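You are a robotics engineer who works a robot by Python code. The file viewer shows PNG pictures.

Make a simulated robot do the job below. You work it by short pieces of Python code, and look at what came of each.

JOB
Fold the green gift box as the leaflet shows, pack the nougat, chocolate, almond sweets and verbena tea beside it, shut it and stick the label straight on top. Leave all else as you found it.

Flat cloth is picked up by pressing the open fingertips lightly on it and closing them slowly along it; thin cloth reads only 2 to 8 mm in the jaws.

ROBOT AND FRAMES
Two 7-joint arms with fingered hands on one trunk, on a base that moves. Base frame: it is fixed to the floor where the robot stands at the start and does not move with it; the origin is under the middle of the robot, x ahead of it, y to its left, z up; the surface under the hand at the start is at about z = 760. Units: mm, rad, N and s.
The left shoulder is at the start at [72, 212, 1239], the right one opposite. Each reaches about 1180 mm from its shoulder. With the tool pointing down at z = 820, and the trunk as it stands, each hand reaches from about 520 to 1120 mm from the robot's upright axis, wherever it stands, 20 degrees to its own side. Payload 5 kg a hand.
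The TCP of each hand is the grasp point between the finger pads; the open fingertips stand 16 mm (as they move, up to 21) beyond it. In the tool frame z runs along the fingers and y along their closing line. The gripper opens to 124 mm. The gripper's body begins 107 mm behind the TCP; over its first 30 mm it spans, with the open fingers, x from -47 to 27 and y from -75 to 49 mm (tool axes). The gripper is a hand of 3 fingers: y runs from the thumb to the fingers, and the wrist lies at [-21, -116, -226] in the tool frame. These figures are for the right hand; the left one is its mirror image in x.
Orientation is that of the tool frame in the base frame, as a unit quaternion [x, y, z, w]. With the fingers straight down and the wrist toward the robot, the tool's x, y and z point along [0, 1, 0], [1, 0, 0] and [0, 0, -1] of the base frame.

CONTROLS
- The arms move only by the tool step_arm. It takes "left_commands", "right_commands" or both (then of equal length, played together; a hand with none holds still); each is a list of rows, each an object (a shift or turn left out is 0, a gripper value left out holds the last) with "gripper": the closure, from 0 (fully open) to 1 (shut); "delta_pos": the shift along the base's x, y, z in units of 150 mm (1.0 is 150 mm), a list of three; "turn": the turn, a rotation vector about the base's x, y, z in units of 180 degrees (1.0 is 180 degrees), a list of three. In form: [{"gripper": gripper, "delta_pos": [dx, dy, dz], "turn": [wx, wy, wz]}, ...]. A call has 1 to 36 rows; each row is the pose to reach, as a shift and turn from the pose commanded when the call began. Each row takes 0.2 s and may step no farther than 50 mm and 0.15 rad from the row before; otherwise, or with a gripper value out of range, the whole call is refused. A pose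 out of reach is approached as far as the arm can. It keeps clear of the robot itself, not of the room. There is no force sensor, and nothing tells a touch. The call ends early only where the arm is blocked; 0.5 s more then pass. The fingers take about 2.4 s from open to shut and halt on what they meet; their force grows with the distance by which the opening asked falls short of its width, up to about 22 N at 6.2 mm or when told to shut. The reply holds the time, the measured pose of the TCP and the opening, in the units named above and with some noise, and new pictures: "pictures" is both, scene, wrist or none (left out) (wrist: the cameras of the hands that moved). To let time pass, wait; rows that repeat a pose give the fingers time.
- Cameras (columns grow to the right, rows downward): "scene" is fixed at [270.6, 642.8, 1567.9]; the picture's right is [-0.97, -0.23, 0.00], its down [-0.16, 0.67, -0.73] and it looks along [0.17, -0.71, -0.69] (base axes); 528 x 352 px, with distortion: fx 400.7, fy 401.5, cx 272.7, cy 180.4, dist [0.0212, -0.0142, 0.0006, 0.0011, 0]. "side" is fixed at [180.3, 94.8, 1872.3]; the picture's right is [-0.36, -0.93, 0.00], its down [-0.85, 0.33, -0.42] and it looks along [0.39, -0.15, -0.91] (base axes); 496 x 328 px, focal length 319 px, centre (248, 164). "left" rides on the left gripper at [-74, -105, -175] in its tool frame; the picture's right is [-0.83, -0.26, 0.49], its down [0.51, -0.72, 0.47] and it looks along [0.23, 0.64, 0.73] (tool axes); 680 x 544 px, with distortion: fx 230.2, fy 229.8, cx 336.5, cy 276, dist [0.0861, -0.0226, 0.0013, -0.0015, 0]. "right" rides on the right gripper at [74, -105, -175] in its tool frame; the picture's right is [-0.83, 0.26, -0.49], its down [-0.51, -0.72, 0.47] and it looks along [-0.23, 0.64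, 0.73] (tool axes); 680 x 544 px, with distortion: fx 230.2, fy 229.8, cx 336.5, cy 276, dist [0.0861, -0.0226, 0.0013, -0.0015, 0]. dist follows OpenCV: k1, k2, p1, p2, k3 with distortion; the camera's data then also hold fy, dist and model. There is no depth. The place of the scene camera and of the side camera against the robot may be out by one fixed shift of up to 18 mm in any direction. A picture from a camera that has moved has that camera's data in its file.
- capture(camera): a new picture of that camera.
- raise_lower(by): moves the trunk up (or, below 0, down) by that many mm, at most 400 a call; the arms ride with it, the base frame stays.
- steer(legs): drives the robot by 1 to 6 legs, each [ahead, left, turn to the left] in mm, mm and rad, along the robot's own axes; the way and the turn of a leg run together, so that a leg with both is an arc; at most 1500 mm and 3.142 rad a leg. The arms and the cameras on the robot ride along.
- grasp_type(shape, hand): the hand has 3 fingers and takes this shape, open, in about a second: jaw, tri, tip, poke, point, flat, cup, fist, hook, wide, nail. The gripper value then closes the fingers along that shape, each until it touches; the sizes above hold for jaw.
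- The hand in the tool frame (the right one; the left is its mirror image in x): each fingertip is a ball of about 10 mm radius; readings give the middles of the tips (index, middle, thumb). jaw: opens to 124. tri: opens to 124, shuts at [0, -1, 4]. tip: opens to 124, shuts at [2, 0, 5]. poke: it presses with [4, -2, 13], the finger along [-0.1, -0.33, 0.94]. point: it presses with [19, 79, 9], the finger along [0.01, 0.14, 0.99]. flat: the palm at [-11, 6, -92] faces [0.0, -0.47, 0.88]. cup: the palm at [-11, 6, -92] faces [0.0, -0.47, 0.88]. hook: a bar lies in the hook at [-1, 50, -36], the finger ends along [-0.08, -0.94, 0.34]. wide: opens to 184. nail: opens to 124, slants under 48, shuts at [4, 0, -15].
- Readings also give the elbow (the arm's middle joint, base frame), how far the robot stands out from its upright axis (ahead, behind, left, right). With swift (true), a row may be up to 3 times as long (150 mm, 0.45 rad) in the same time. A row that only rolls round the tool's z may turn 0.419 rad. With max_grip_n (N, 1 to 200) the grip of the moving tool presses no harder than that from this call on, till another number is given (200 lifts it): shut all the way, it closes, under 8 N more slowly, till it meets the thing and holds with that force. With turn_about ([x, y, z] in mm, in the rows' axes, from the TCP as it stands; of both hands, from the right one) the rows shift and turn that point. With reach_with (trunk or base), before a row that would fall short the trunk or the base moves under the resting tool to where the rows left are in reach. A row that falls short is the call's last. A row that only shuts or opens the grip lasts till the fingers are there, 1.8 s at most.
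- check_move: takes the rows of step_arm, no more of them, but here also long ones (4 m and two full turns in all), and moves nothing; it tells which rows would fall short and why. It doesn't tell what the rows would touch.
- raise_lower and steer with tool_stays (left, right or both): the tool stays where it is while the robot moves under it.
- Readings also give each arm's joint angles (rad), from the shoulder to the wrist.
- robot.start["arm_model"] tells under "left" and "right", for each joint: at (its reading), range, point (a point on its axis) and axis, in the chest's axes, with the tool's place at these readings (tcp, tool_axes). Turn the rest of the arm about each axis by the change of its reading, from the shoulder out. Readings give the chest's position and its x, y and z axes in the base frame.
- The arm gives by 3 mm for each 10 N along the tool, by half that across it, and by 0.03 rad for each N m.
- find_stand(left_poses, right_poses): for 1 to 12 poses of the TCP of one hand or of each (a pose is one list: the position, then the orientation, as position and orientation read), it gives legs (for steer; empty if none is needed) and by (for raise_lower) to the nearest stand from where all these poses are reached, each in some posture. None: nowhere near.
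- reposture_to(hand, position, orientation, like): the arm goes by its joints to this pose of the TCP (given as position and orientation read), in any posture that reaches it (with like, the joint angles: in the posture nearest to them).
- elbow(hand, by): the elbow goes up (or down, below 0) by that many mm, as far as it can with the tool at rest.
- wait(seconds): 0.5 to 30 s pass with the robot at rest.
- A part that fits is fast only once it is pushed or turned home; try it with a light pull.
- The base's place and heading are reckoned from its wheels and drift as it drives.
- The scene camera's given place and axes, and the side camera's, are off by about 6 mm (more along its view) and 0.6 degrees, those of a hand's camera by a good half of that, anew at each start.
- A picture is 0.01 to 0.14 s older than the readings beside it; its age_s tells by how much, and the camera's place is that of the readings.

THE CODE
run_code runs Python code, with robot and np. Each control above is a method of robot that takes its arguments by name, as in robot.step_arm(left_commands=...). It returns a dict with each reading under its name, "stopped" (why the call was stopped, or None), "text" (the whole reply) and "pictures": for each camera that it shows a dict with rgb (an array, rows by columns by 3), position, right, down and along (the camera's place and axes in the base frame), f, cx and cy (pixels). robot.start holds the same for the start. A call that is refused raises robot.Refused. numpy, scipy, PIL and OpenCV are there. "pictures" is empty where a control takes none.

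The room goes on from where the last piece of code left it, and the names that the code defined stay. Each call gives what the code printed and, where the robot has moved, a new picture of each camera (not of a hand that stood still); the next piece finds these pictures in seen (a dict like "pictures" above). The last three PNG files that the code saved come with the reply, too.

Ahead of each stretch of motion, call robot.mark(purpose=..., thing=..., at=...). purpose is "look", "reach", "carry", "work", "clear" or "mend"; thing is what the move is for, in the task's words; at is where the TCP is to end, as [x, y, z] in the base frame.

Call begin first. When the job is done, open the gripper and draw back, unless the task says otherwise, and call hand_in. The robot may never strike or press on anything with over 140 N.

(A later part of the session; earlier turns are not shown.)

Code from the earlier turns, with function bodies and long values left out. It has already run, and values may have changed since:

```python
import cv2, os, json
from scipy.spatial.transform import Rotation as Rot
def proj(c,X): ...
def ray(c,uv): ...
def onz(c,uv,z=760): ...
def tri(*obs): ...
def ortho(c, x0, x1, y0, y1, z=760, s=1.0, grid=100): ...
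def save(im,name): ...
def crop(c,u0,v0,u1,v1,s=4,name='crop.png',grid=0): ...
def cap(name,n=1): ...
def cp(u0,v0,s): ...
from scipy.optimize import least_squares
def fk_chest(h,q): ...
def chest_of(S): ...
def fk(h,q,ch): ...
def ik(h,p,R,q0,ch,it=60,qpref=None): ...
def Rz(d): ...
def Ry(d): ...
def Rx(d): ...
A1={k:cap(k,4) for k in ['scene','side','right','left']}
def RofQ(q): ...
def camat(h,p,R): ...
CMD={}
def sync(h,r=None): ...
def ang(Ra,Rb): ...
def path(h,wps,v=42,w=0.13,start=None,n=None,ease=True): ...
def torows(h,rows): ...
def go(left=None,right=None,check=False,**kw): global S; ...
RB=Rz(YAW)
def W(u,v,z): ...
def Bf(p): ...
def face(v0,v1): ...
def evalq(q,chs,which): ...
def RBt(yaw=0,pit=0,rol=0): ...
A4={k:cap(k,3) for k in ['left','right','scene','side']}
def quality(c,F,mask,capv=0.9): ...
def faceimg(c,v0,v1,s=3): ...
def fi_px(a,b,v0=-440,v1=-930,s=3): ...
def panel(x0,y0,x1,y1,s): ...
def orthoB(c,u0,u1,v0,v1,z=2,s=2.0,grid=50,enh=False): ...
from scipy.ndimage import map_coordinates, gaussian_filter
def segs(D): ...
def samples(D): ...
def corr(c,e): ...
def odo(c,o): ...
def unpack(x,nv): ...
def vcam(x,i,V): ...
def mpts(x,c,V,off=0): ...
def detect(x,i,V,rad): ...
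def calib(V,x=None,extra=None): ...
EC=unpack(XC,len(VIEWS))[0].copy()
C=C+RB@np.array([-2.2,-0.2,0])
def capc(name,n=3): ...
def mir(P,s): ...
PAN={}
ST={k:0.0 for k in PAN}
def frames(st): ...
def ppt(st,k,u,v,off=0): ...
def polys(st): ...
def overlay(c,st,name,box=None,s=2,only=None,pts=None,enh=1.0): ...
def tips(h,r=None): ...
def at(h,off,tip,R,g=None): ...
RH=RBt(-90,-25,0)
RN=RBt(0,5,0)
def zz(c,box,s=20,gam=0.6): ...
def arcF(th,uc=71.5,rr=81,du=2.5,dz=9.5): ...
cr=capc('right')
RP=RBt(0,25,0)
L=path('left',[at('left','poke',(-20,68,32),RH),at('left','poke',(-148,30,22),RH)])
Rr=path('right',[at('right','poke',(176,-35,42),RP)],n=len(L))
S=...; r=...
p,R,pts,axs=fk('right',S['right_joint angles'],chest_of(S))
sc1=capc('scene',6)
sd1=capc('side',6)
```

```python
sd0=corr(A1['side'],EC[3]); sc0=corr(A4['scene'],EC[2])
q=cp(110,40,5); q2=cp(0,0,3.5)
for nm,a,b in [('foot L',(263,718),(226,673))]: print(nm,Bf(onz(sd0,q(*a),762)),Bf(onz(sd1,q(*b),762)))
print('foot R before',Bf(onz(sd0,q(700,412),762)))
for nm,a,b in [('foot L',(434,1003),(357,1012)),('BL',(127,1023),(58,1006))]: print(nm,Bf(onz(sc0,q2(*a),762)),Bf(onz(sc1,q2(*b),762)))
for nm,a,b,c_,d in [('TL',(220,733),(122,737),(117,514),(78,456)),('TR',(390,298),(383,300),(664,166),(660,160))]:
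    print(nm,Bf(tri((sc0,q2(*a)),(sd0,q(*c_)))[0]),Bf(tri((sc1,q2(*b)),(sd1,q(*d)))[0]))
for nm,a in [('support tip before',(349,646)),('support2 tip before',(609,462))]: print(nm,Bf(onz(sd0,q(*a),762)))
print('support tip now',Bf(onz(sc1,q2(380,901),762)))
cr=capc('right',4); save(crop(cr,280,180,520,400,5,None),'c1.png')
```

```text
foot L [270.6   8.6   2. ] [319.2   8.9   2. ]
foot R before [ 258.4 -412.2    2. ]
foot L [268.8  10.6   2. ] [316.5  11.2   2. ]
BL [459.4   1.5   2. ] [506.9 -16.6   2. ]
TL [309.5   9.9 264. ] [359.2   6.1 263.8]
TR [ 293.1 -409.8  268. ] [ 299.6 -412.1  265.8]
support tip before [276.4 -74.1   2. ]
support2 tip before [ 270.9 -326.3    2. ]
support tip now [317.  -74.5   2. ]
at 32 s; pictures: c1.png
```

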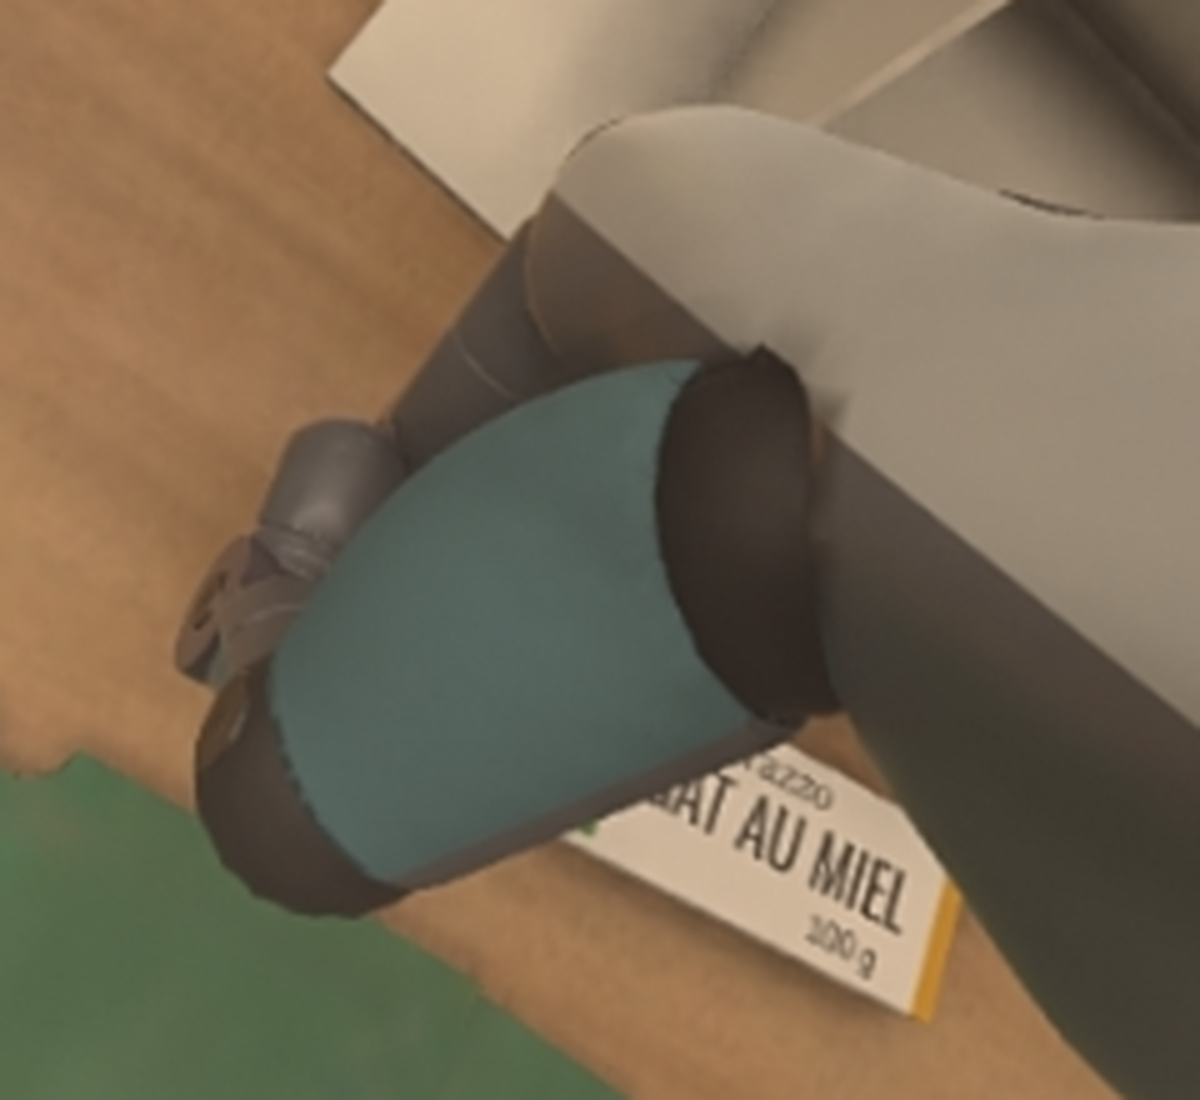

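```python
robot.mark(purpose="work",thing="green gift box: tip the blank so that the front wall's edge rises",at=at('left','poke',(-150,30,5),RH)[0].tolist())
L=[at('left','poke',(-150,30,z),RH,0) for z in (16,11,8,6,4.5)]
Rr=path('right',[at('right','poke',(171,-35,15),RP,0)],n=5)
r=go(left=L,right=Rr)
print(tips('right')[0],tips('left')[0])
def frames(st):
    R0=Rz(st['yaw'])@Ry(-st.get('pitch',0))@Rx(st.get('roll',0))
    T={'base':(R0,np.array([st['u'],st['v'],1.15+st.get('z',0)]))}
    for k,(par,hp,ax,_) in PAN.items():
        if par is None: continue
        Rp,tp=T[par]; Rk=Rot.from_rotvec(np.radians(st[k])*np.array([*ax,0.])).as_matrix(); h=np.array([*hp,0.])
        T[k]=(Rp@Rk,tp+Rp@(h-Rk@h))
    return T
ST.update(u=-4,yaw=-1.7)
st=dict(ST,pitch=6,z=10.3)
overlay(capc('scene'),st,'c1.png',(120,150,430,352),s=4.5,pts=[tips('right')[0]])
overlay(capc('right'),st,'c2.png',(0,150,560,544),s=2.5,pts=[tips('right')[0]])
```

```text
left at [305.8, 119.8, 767.5] err [0.5 0.3 0.1] rot err 0.007 open 0.0 q [0.414, 0.55, -0.316, 2.168, 1.422, -1.248, -1.011]
right at [627.6, 158.3, 777.4] err [-0.7 -1.3 -1.6] rot err 0.004 open 0.0 q [2.028, 0.45, -1.993, 1.517, 1.368, -1.051, 1.162]
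[169.  -34.9  13.1] [-150.3   30.6    4. ]
at 33 s; pictures: scene, right, left, side, c1.png, c2.png
```

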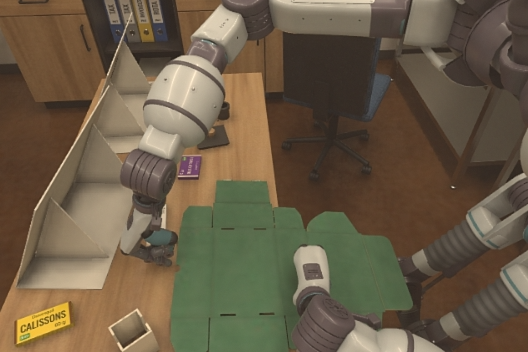

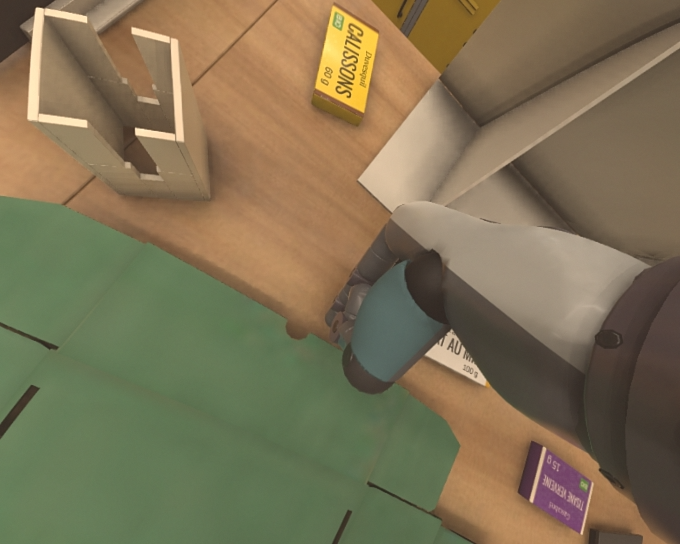

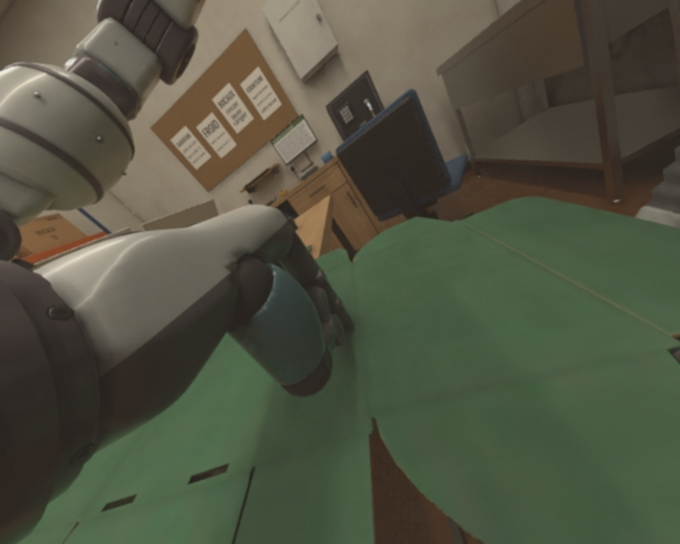

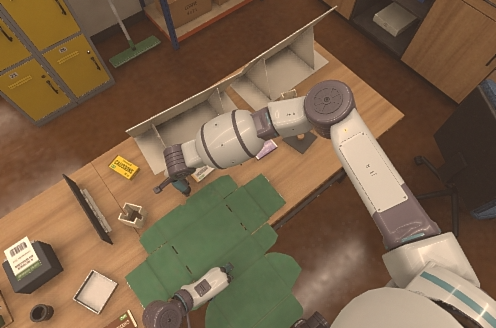

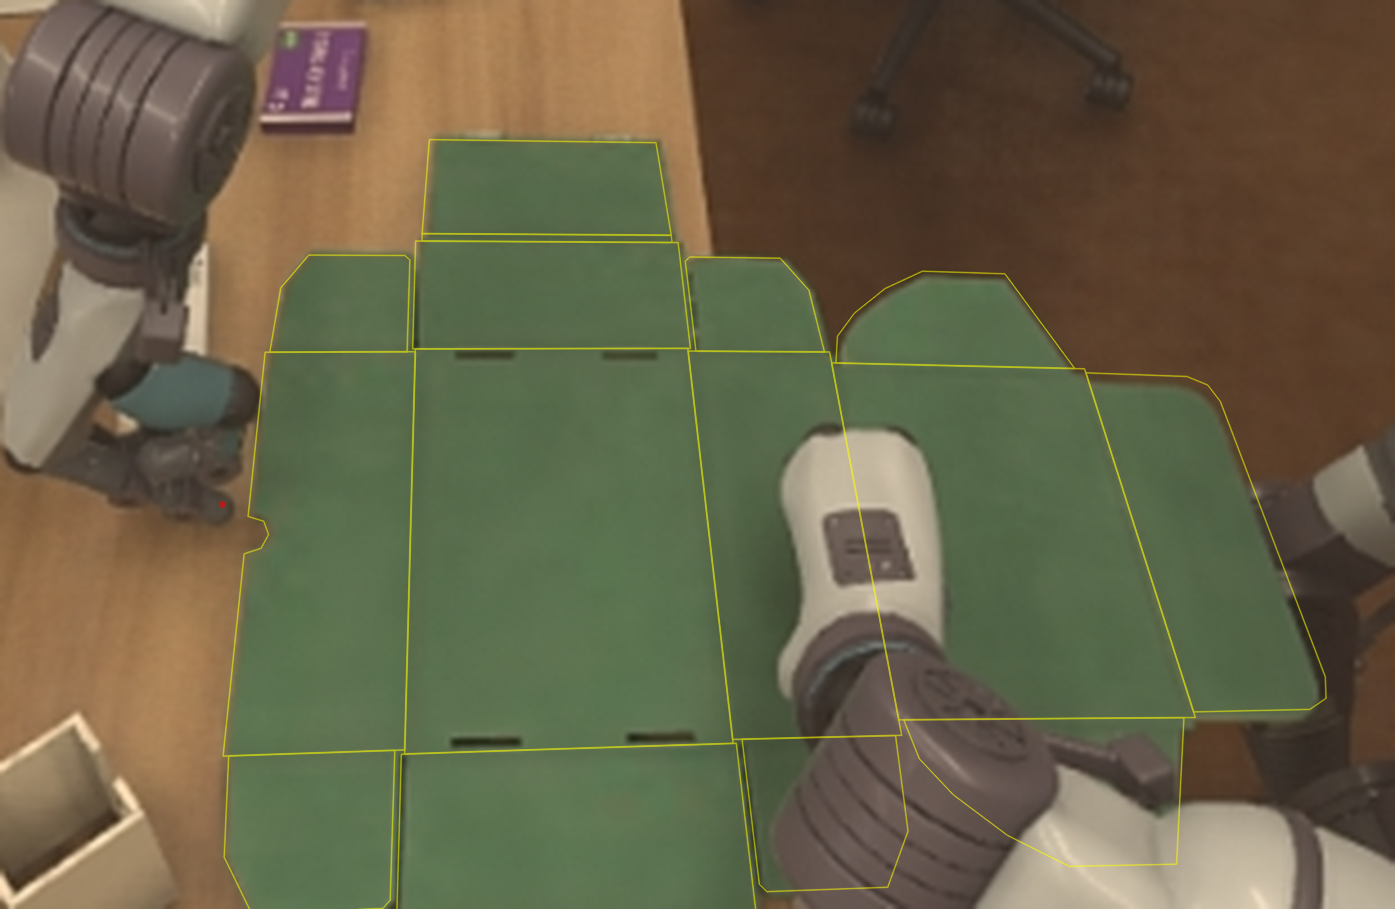

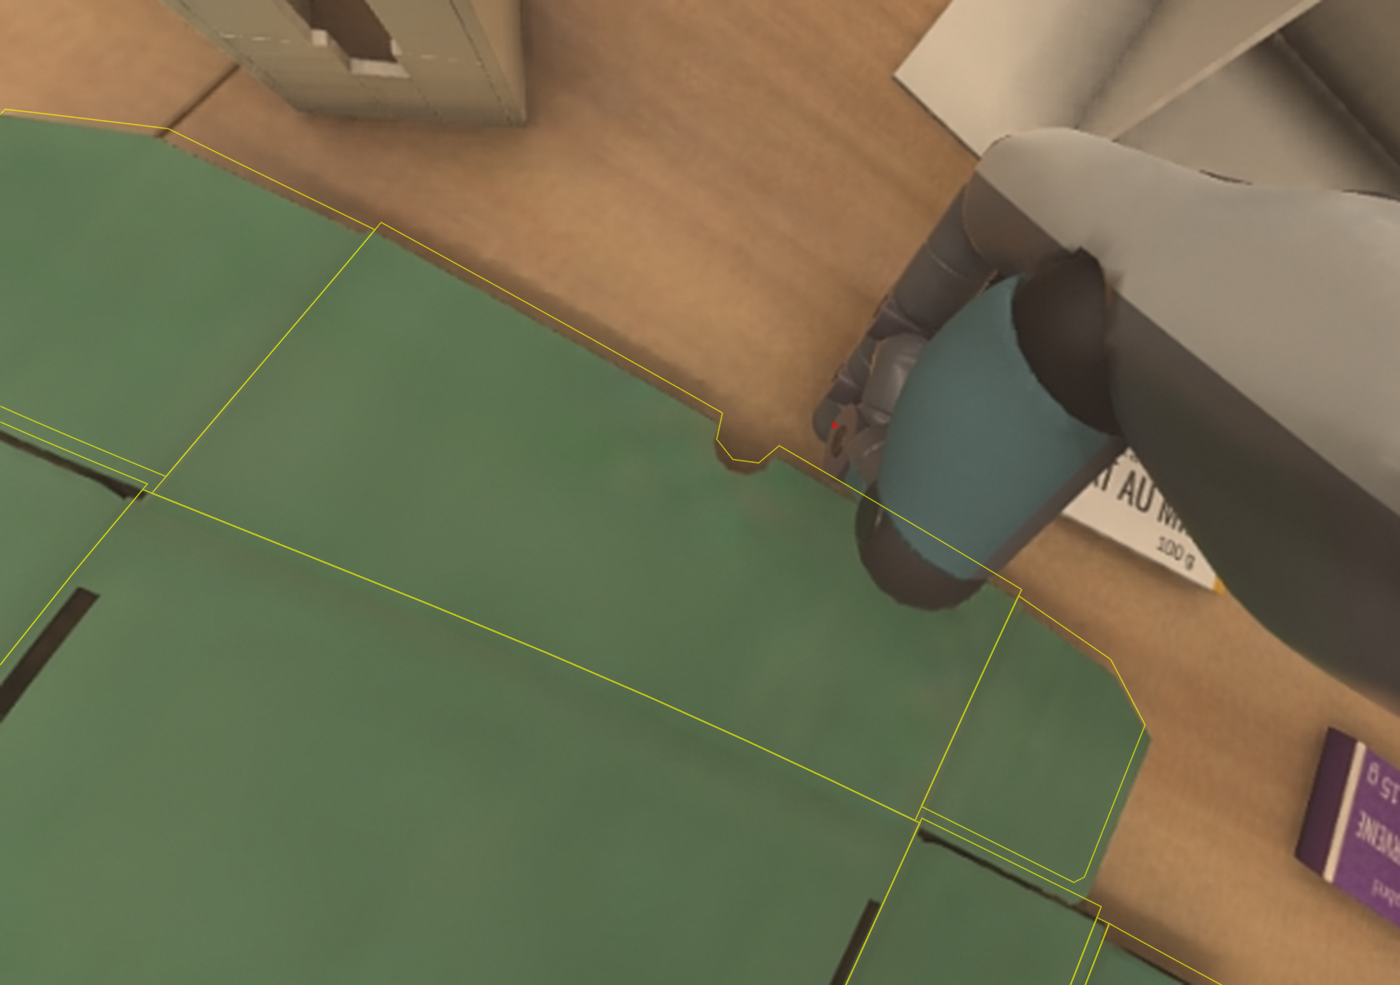

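```python
robot.mark(purpose="work",thing="green gift box: finger under the front wall, hold the base",at=at('right','poke',(143,-35,14),RP)[0].tolist())
Rr=[at('right','poke',(u,-35,15),RP,0) for u in (162,152,145)]
L=[CMD['left']]*3
L2=path('left',[at('left','poke',(-140,34,24),RH),at('left','poke',(-70,55,38),RH),at('left','poke',(-8,72,30),RH)],n=6)+[at('left','poke',(-8,72,z),RH,0) for z in (21,14,9,7)]
Rr+= [Rr[-1]]*6+[at('right','poke',(u,-35,15),RP,0) for u in (145,144,143,143)]
r=go(left=L+L2,right=Rr)
print(tips('right')[0],tips('left')[0])
st=dict(ST,front=18)
overlay(capc('scene'),st,'c1.png',(120,150,430,352),s=4.5,pts=[tips('right')[0]])
overlay(capc('right'),st,'c2.png',(0,150,560,544),s=2.5,pts=[tips('right')[0]])
```

```text
left at [425.0, 209.2, 773.4] err [0.3 2.1 3.5] rot err 0.007 open 0.0 q [0.682, 0.51, -0.305, 1.845, 1.546, -1.358, -1.112]
right at [602.0, 148.1, 777.7] err [-0.  -2.  -1.3] rot err 0.004 open 0.0 q [2.033, 0.48, -2.002, 1.602, 1.328, -1.058, 1.227]
[143.3 -36.9  13.1] [-7.4 72.5 10.7]
at 37 s; pictures: scene, right, left, side, c1.png, c2.png
```

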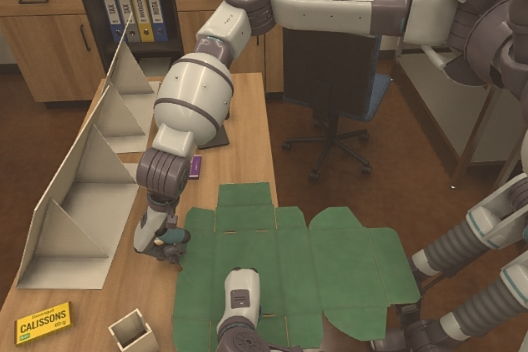

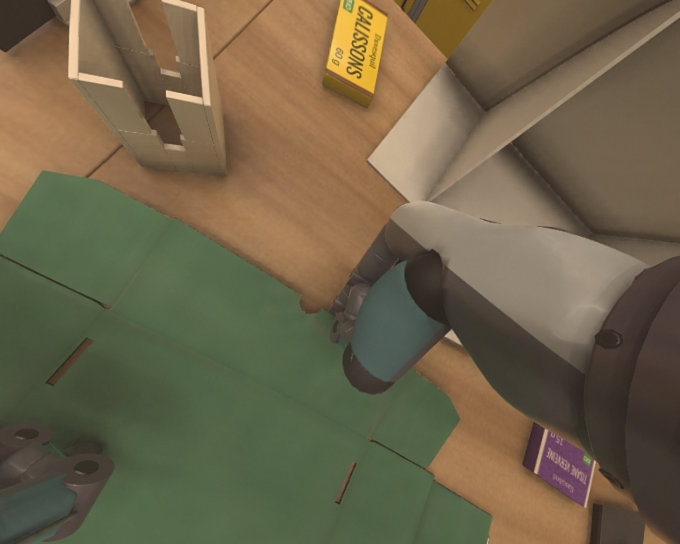

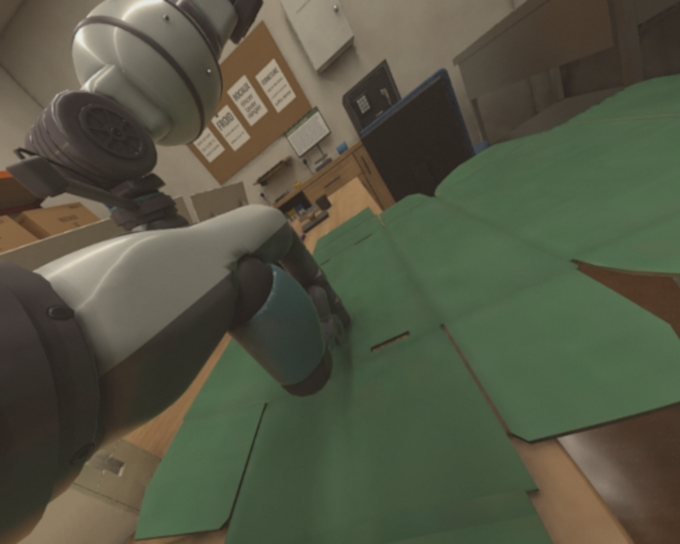

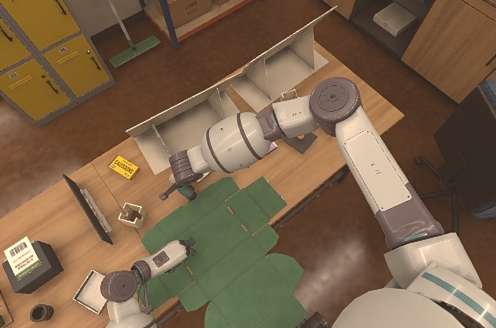

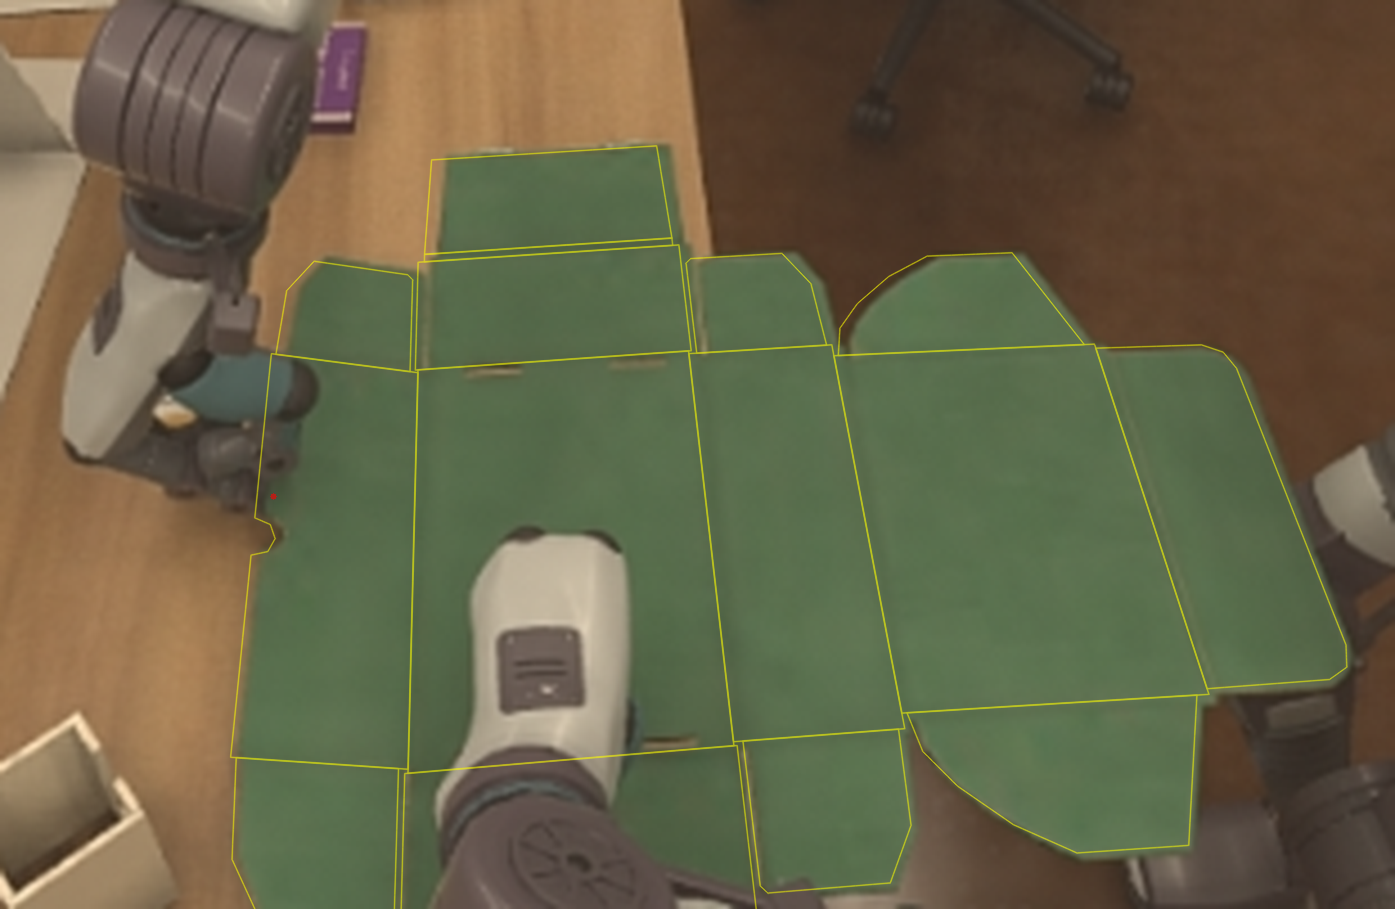

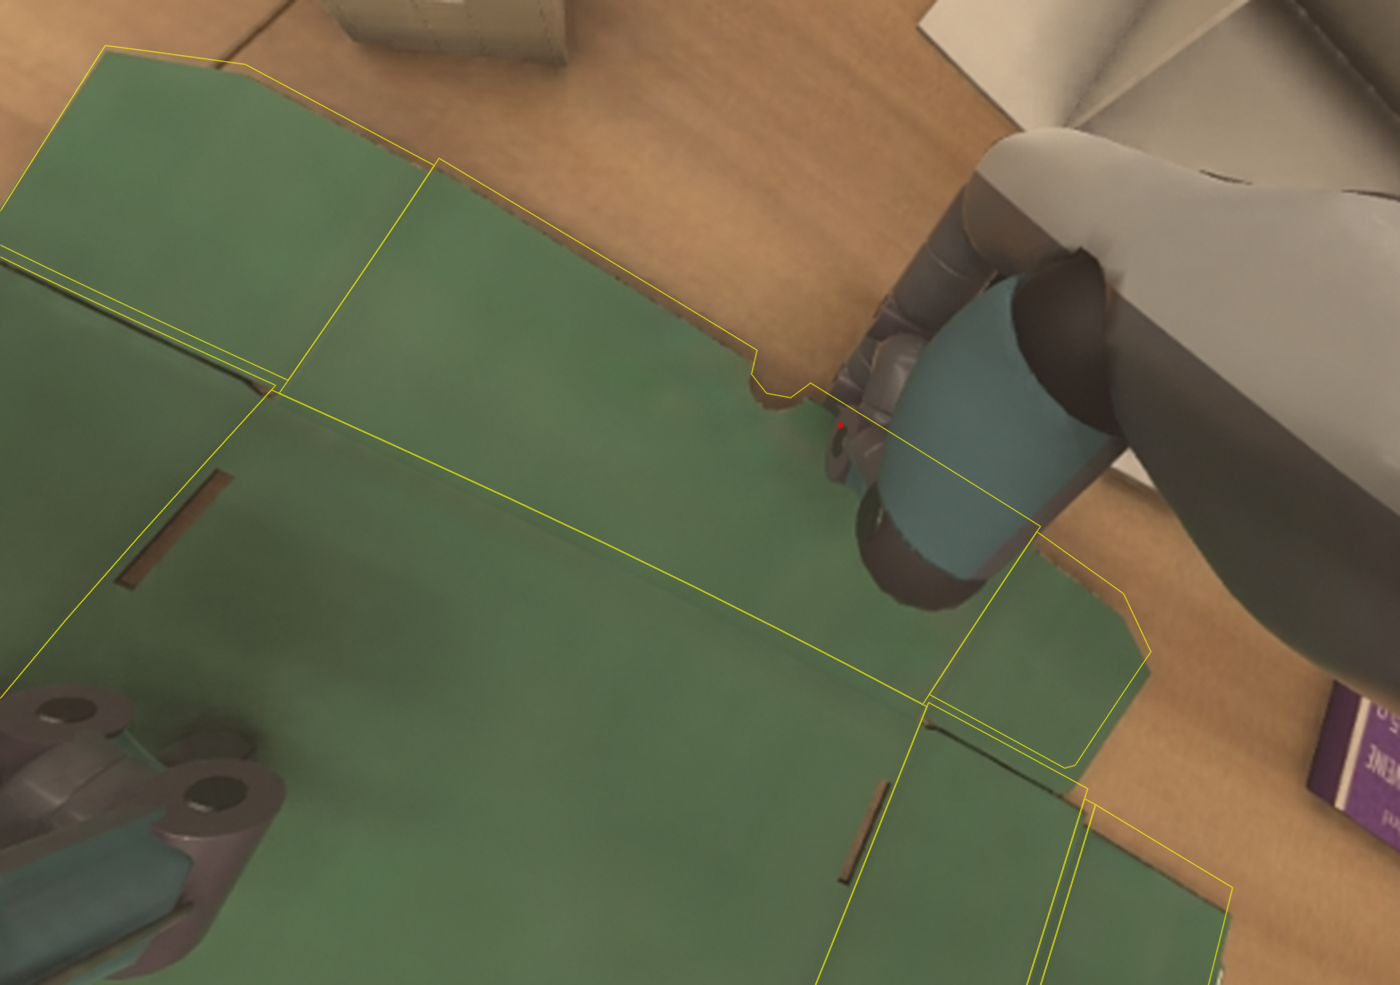

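```python
def edge_samples(step=10):
    out={}
    for k in PAN:
        Pp=np.array(PAN[k][3],float); L_=[]
        for i in range(len(Pp)):
            a,b=Pp[i],Pp[(i+1)%len(Pp)]; l=np.linalg.norm(b-a)
            if l<12: continue
            n=max(1,int((l-8)/step)); 
            for f in (np.linspace(5/l,1-5/l,n) if n>1 else [0.5]): L_.append([*(a+(b-a)*f),0,*((b-a)/l),0])
        out[k]=np.array(L_)
    return out
ES=edge_samples()
def allpts(st):
    T=frames(st); return np.vstack([ES[k][:,:3]@T[k][0].T+T[k][1] for k in PAN]),np.vstack([ES[k][:,3:]@T[k][0].T for k in PAN])
def pB(c,X): return proj(c,C+X@RB.T)
def modelmask(c,st):
    m=np.zeros(c['rgb'].shape[:2],np.uint8)
    for k,Pp in polys(st).items():
        Q=np.vstack([np.linspace(Pp[i],Pp[(i+1)%len(Pp)],8) for i in range(len(Pp))]); uv=pB(c,Q); uv=uv[~np.isnan(uv).any(1)]
        if len(uv)>2: cv2.fillPoly(m,[(uv*16).astype(np.int32)],1,shift=4)
    return m
def det2(c,st,rad):
    X,Tn=allpts(st); uv=pB(c,X); tg=pB(c,X+Tn)-uv; m=modelmask(c,st); im=c['rgb'].astype(float); Hh_,Ww=m.shape
    gi=gaussian_filter(im[...,1]-im[...,0],0.5); out=[]
    for j in range(len(X)):
        if np.isnan(uv[j]).any() or np.isnan(tg[j]).any() or not(8<uv[j,0]<Ww-8 and 8<uv[j,1]<Hh_-8): continue
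        t=tg[j]/np.linalg.norm(tg[j]); n=np.array([-t[1],t[0]])
        f=lambda s: m[int(round(uv[j,1]+s*n[1])),int(round(uv[j,0]+s*n[0]))]
        a=f(3)+f(5); b=f(-3)+f(-5)
        if a==0 and b==2: pass
        elif b==0 and a==2: n=-n
        else: continue
        R_=max(2,rad*c['f']/np.linalg.norm(C+RB@X[j]-c['position'])); ss=np.arange(-R_-3,R_+3.01,0.25)
        yy=uv[j,1]+ss*n[1]; xx=uv[j,0]+ss*n[0]
        g=-np.gradient(gaussian_filter(map_coordinates(gi,[yy,xx],order=1,mode='nearest'),2)); g[:12]=0; g[-12:]=0; k=np.argmax(g)
        if k<=12 or k>=len(ss)-13 or g[k]<1.2: continue
        pr=np.array([map_coordinates(im[...,q_],[yy[[k-11,k+11]],xx[[k-11,k+11]]],order=1,mode='nearest') for q_ in range(3)]); ins,ou=pr.T
        if ins[1]<ins[0]*1.08 or ins[1]<ins[2]*1.15 or ou[0]<ou[1]*1.15 or ou[2]>0.68*ou[0]: continue
        w=np.clip(g[k-6:k+7],0,None)**2; s0=(ss[k-6:k+7]*w).sum()/w.sum()
        out.append((j,*(uv[j]+s0*n),*n))
    return np.array(out).reshape(-1,5)
def fit(st,cams,free,rads=(14,8,4,3),quiet=False):
    st=dict(st); x=np.array([st.get(k,0) for k in free],float); x0=x.copy()
    for rad in rads:
        obs=[det2(c,st,rad) for c in cams]
        def res(x):
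            X=allpts(dict(st,**dict(zip(free,x))))[0]; r=[(x-x0)/25]
            for c,o in zip(cams,obs):
                if len(o): e=np.nan_to_num(((pB(c,X[o[:,0].astype(int)])-o[:,1:3])*o[:,3:5]).sum(1))/0.8; r.append(e/(1+(e/2)**2)**0.3)
            return np.concatenate(r)
        so=least_squares(res,x); x=so.x; st.update(zip(free,x.tolist()))
    sd_=np.sqrt(np.diag(np.linalg.inv(so.jac.T@so.jac)))
    if not quiet: print([len(o) for o in obs],'rms %.2f'%np.sqrt(np.mean(so.fun**2)),{k:'%.1f(%.1f)'%(a,b) for k,a,b in zip(free,x,sd_)})
    return st
def look(n=3,names=('scene','side','right','left')): return {k:capc(k,n) for k in names}
V=look()
ST=fit(dict(ST,front=18,u=-7,yaw=-2.5),list(V.values()),['u','v','yaw','front','back','lid','pitch'])
```

```text
[111, 107, 36, 52] rms 0.51 {'u': '-8.7(0.1)', 'v': '0.1(0.2)', 'yaw': '-2.6(0.0)', 'front': '17.2(0.5)', 'back': '3.8(0.5)', 'lid': '-6.2(0.5)', 'pitch': '0.9(0.2)'}
at 37 s; pictures: none, as the robot has not moved
```

```python
def arc(ps,r=70,uc=66.5,v=-25): return (uc+r*np.cos(np.radians(ps)),v,2.5+r*np.sin(np.radians(ps)))
robot.mark(purpose="work",thing="green gift box: fold the front wall up",at=at('right','poke',arc(106),RBt(0,15,0))[0].tolist())
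ps=[14,22,32,44,56,68,80,91,100,106]
Rr=[at('right','poke',arc(p_,r=max(70,76-0.25*(p_-10)),v=-35),RBt(0,25-10*i/9,0),0) for i,p_ in enumerate(ps)]
L=[at('left','poke',(-8,72,6),RH,0)]
r=go(left=L,right=Rr)
print(tips('right')[0],tips('left')[0])
V=look()
ST=fit(dict(ST,front=114),list(V.values()),['u','v','yaw','front','back','lid','pitch'])
overlay(V['scene'],ST,'c1.png',(120,150,430,352),s=4.5,pts=[tips('right')[0]])
overlay(V['right'],ST,'c2.png',s=2,pts=[tips('right')[0]])
```

```text
left at [426.8, 205.8, 773.9] err [ 2.1 -1.3  5. ] rot err 0.009 open 0.0 q [0.681, 0.506, -0.307, 1.84, 1.548, -1.354, -1.115]
right at [509.9, 115.1, 835.4] err [-1.3 -2.3  1.6] rot err 0.000 open 0.0 q [2.131, 0.593, -2.037, 2.028, 1.028, -1.15, 1.613]
[ 43.1 -35.   72.8] [-8.1 70.1 10.1]
[120, 55, 82, 30] rms 0.56 {'u': '-10.5(0.1)', 'v': '-1.7(0.3)', 'yaw': '-4.0(0.0)', 'front': '108.4(0.3)', 'back': '-2.0(0.6)', 'lid': '-2.9(0.5)', 'pitch': '-1.9(0.3)'}
at 39 s; pictures: scene, right, side, c1.png, c2.png
```

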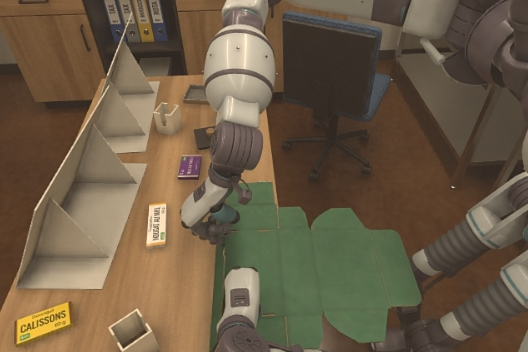

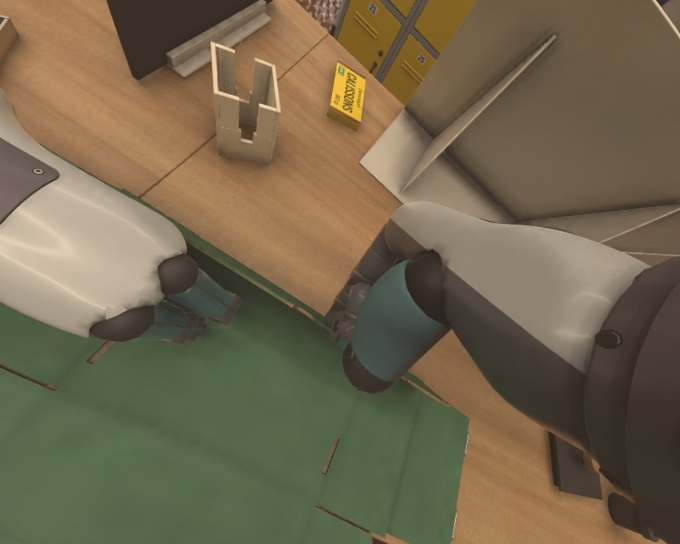

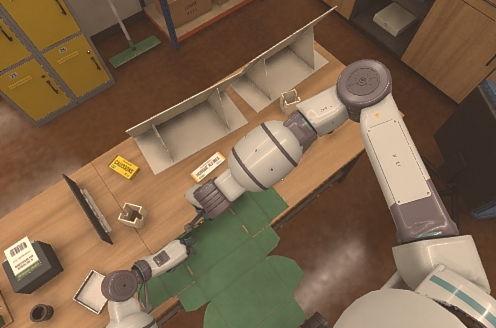

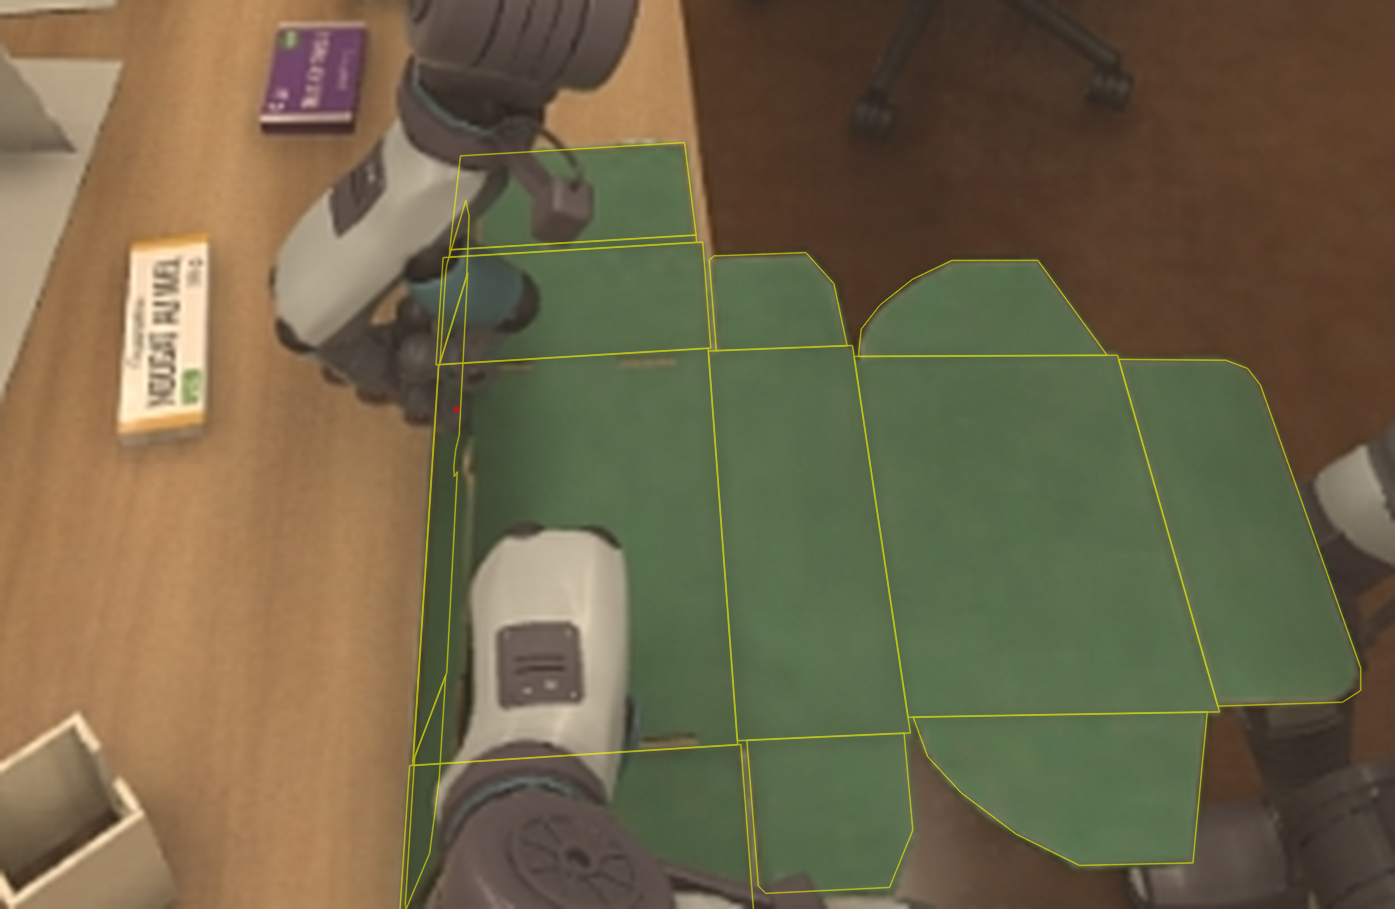

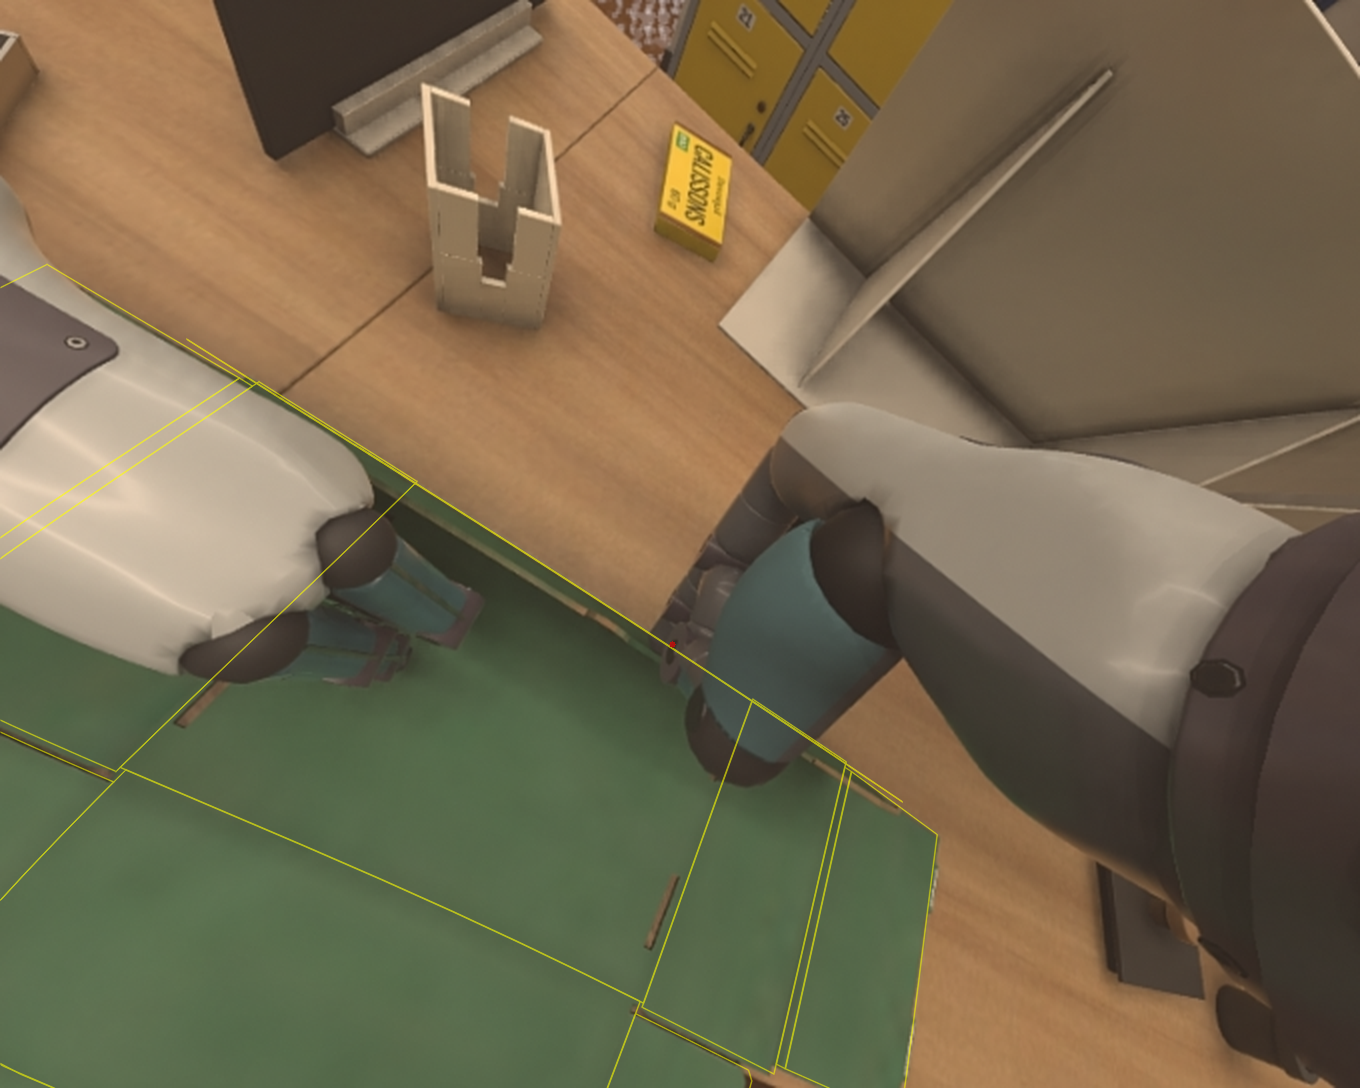

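```python
robot.mark(purpose="clear",thing="green gift box: let the front wall go",at=at('right','poke',(112,-50,78),RBt(0,15,0))[0].tolist())
Rr=path('right',[at('right','poke',(75,-36,75),RBt(0,15,0)),at('right','poke',(112,-50,76),RBt(0,15,0))],n=4)
r=go(right=Rr)
print(tips('right')[0],tips('left')[0])
V=look()
ST=fit(dict(ST,front=90,pitch=0,back=-1,lid=-2),list(V.values()),['u','v','yaw','front','back','lid'],rads=(25,14,8,4,3))
overlay(V['scene'],ST,'c1.png',(120,150,430,352),s=4.5,pts=[tips('right')[0]])
overlay(V['right'],ST,'c2.png',s=2,pts=[tips('right')[0]])
```

```text
right at [577.7, 127.0, 840.1] err [0.4 1.7 0.1] rot err 0.003 open 0.0 q [2.14, 0.581, -2.026, 1.869, 1.114, -1.087, 1.459]
[113.1 -47.3  75.6] [-8.3 75.8 11.7]
[108, 97, 29, 43] rms 0.80 {'u': '-12.2(0.1)', 'v': '-3.3(0.1)', 'yaw': '-4.2(0.0)', 'front': '71.2(0.2)', 'back': '1.2(0.4)', 'lid': '-5.0(0.5)'}
at 41 s; pictures: scene, right, side, c1.png, c2.png
```

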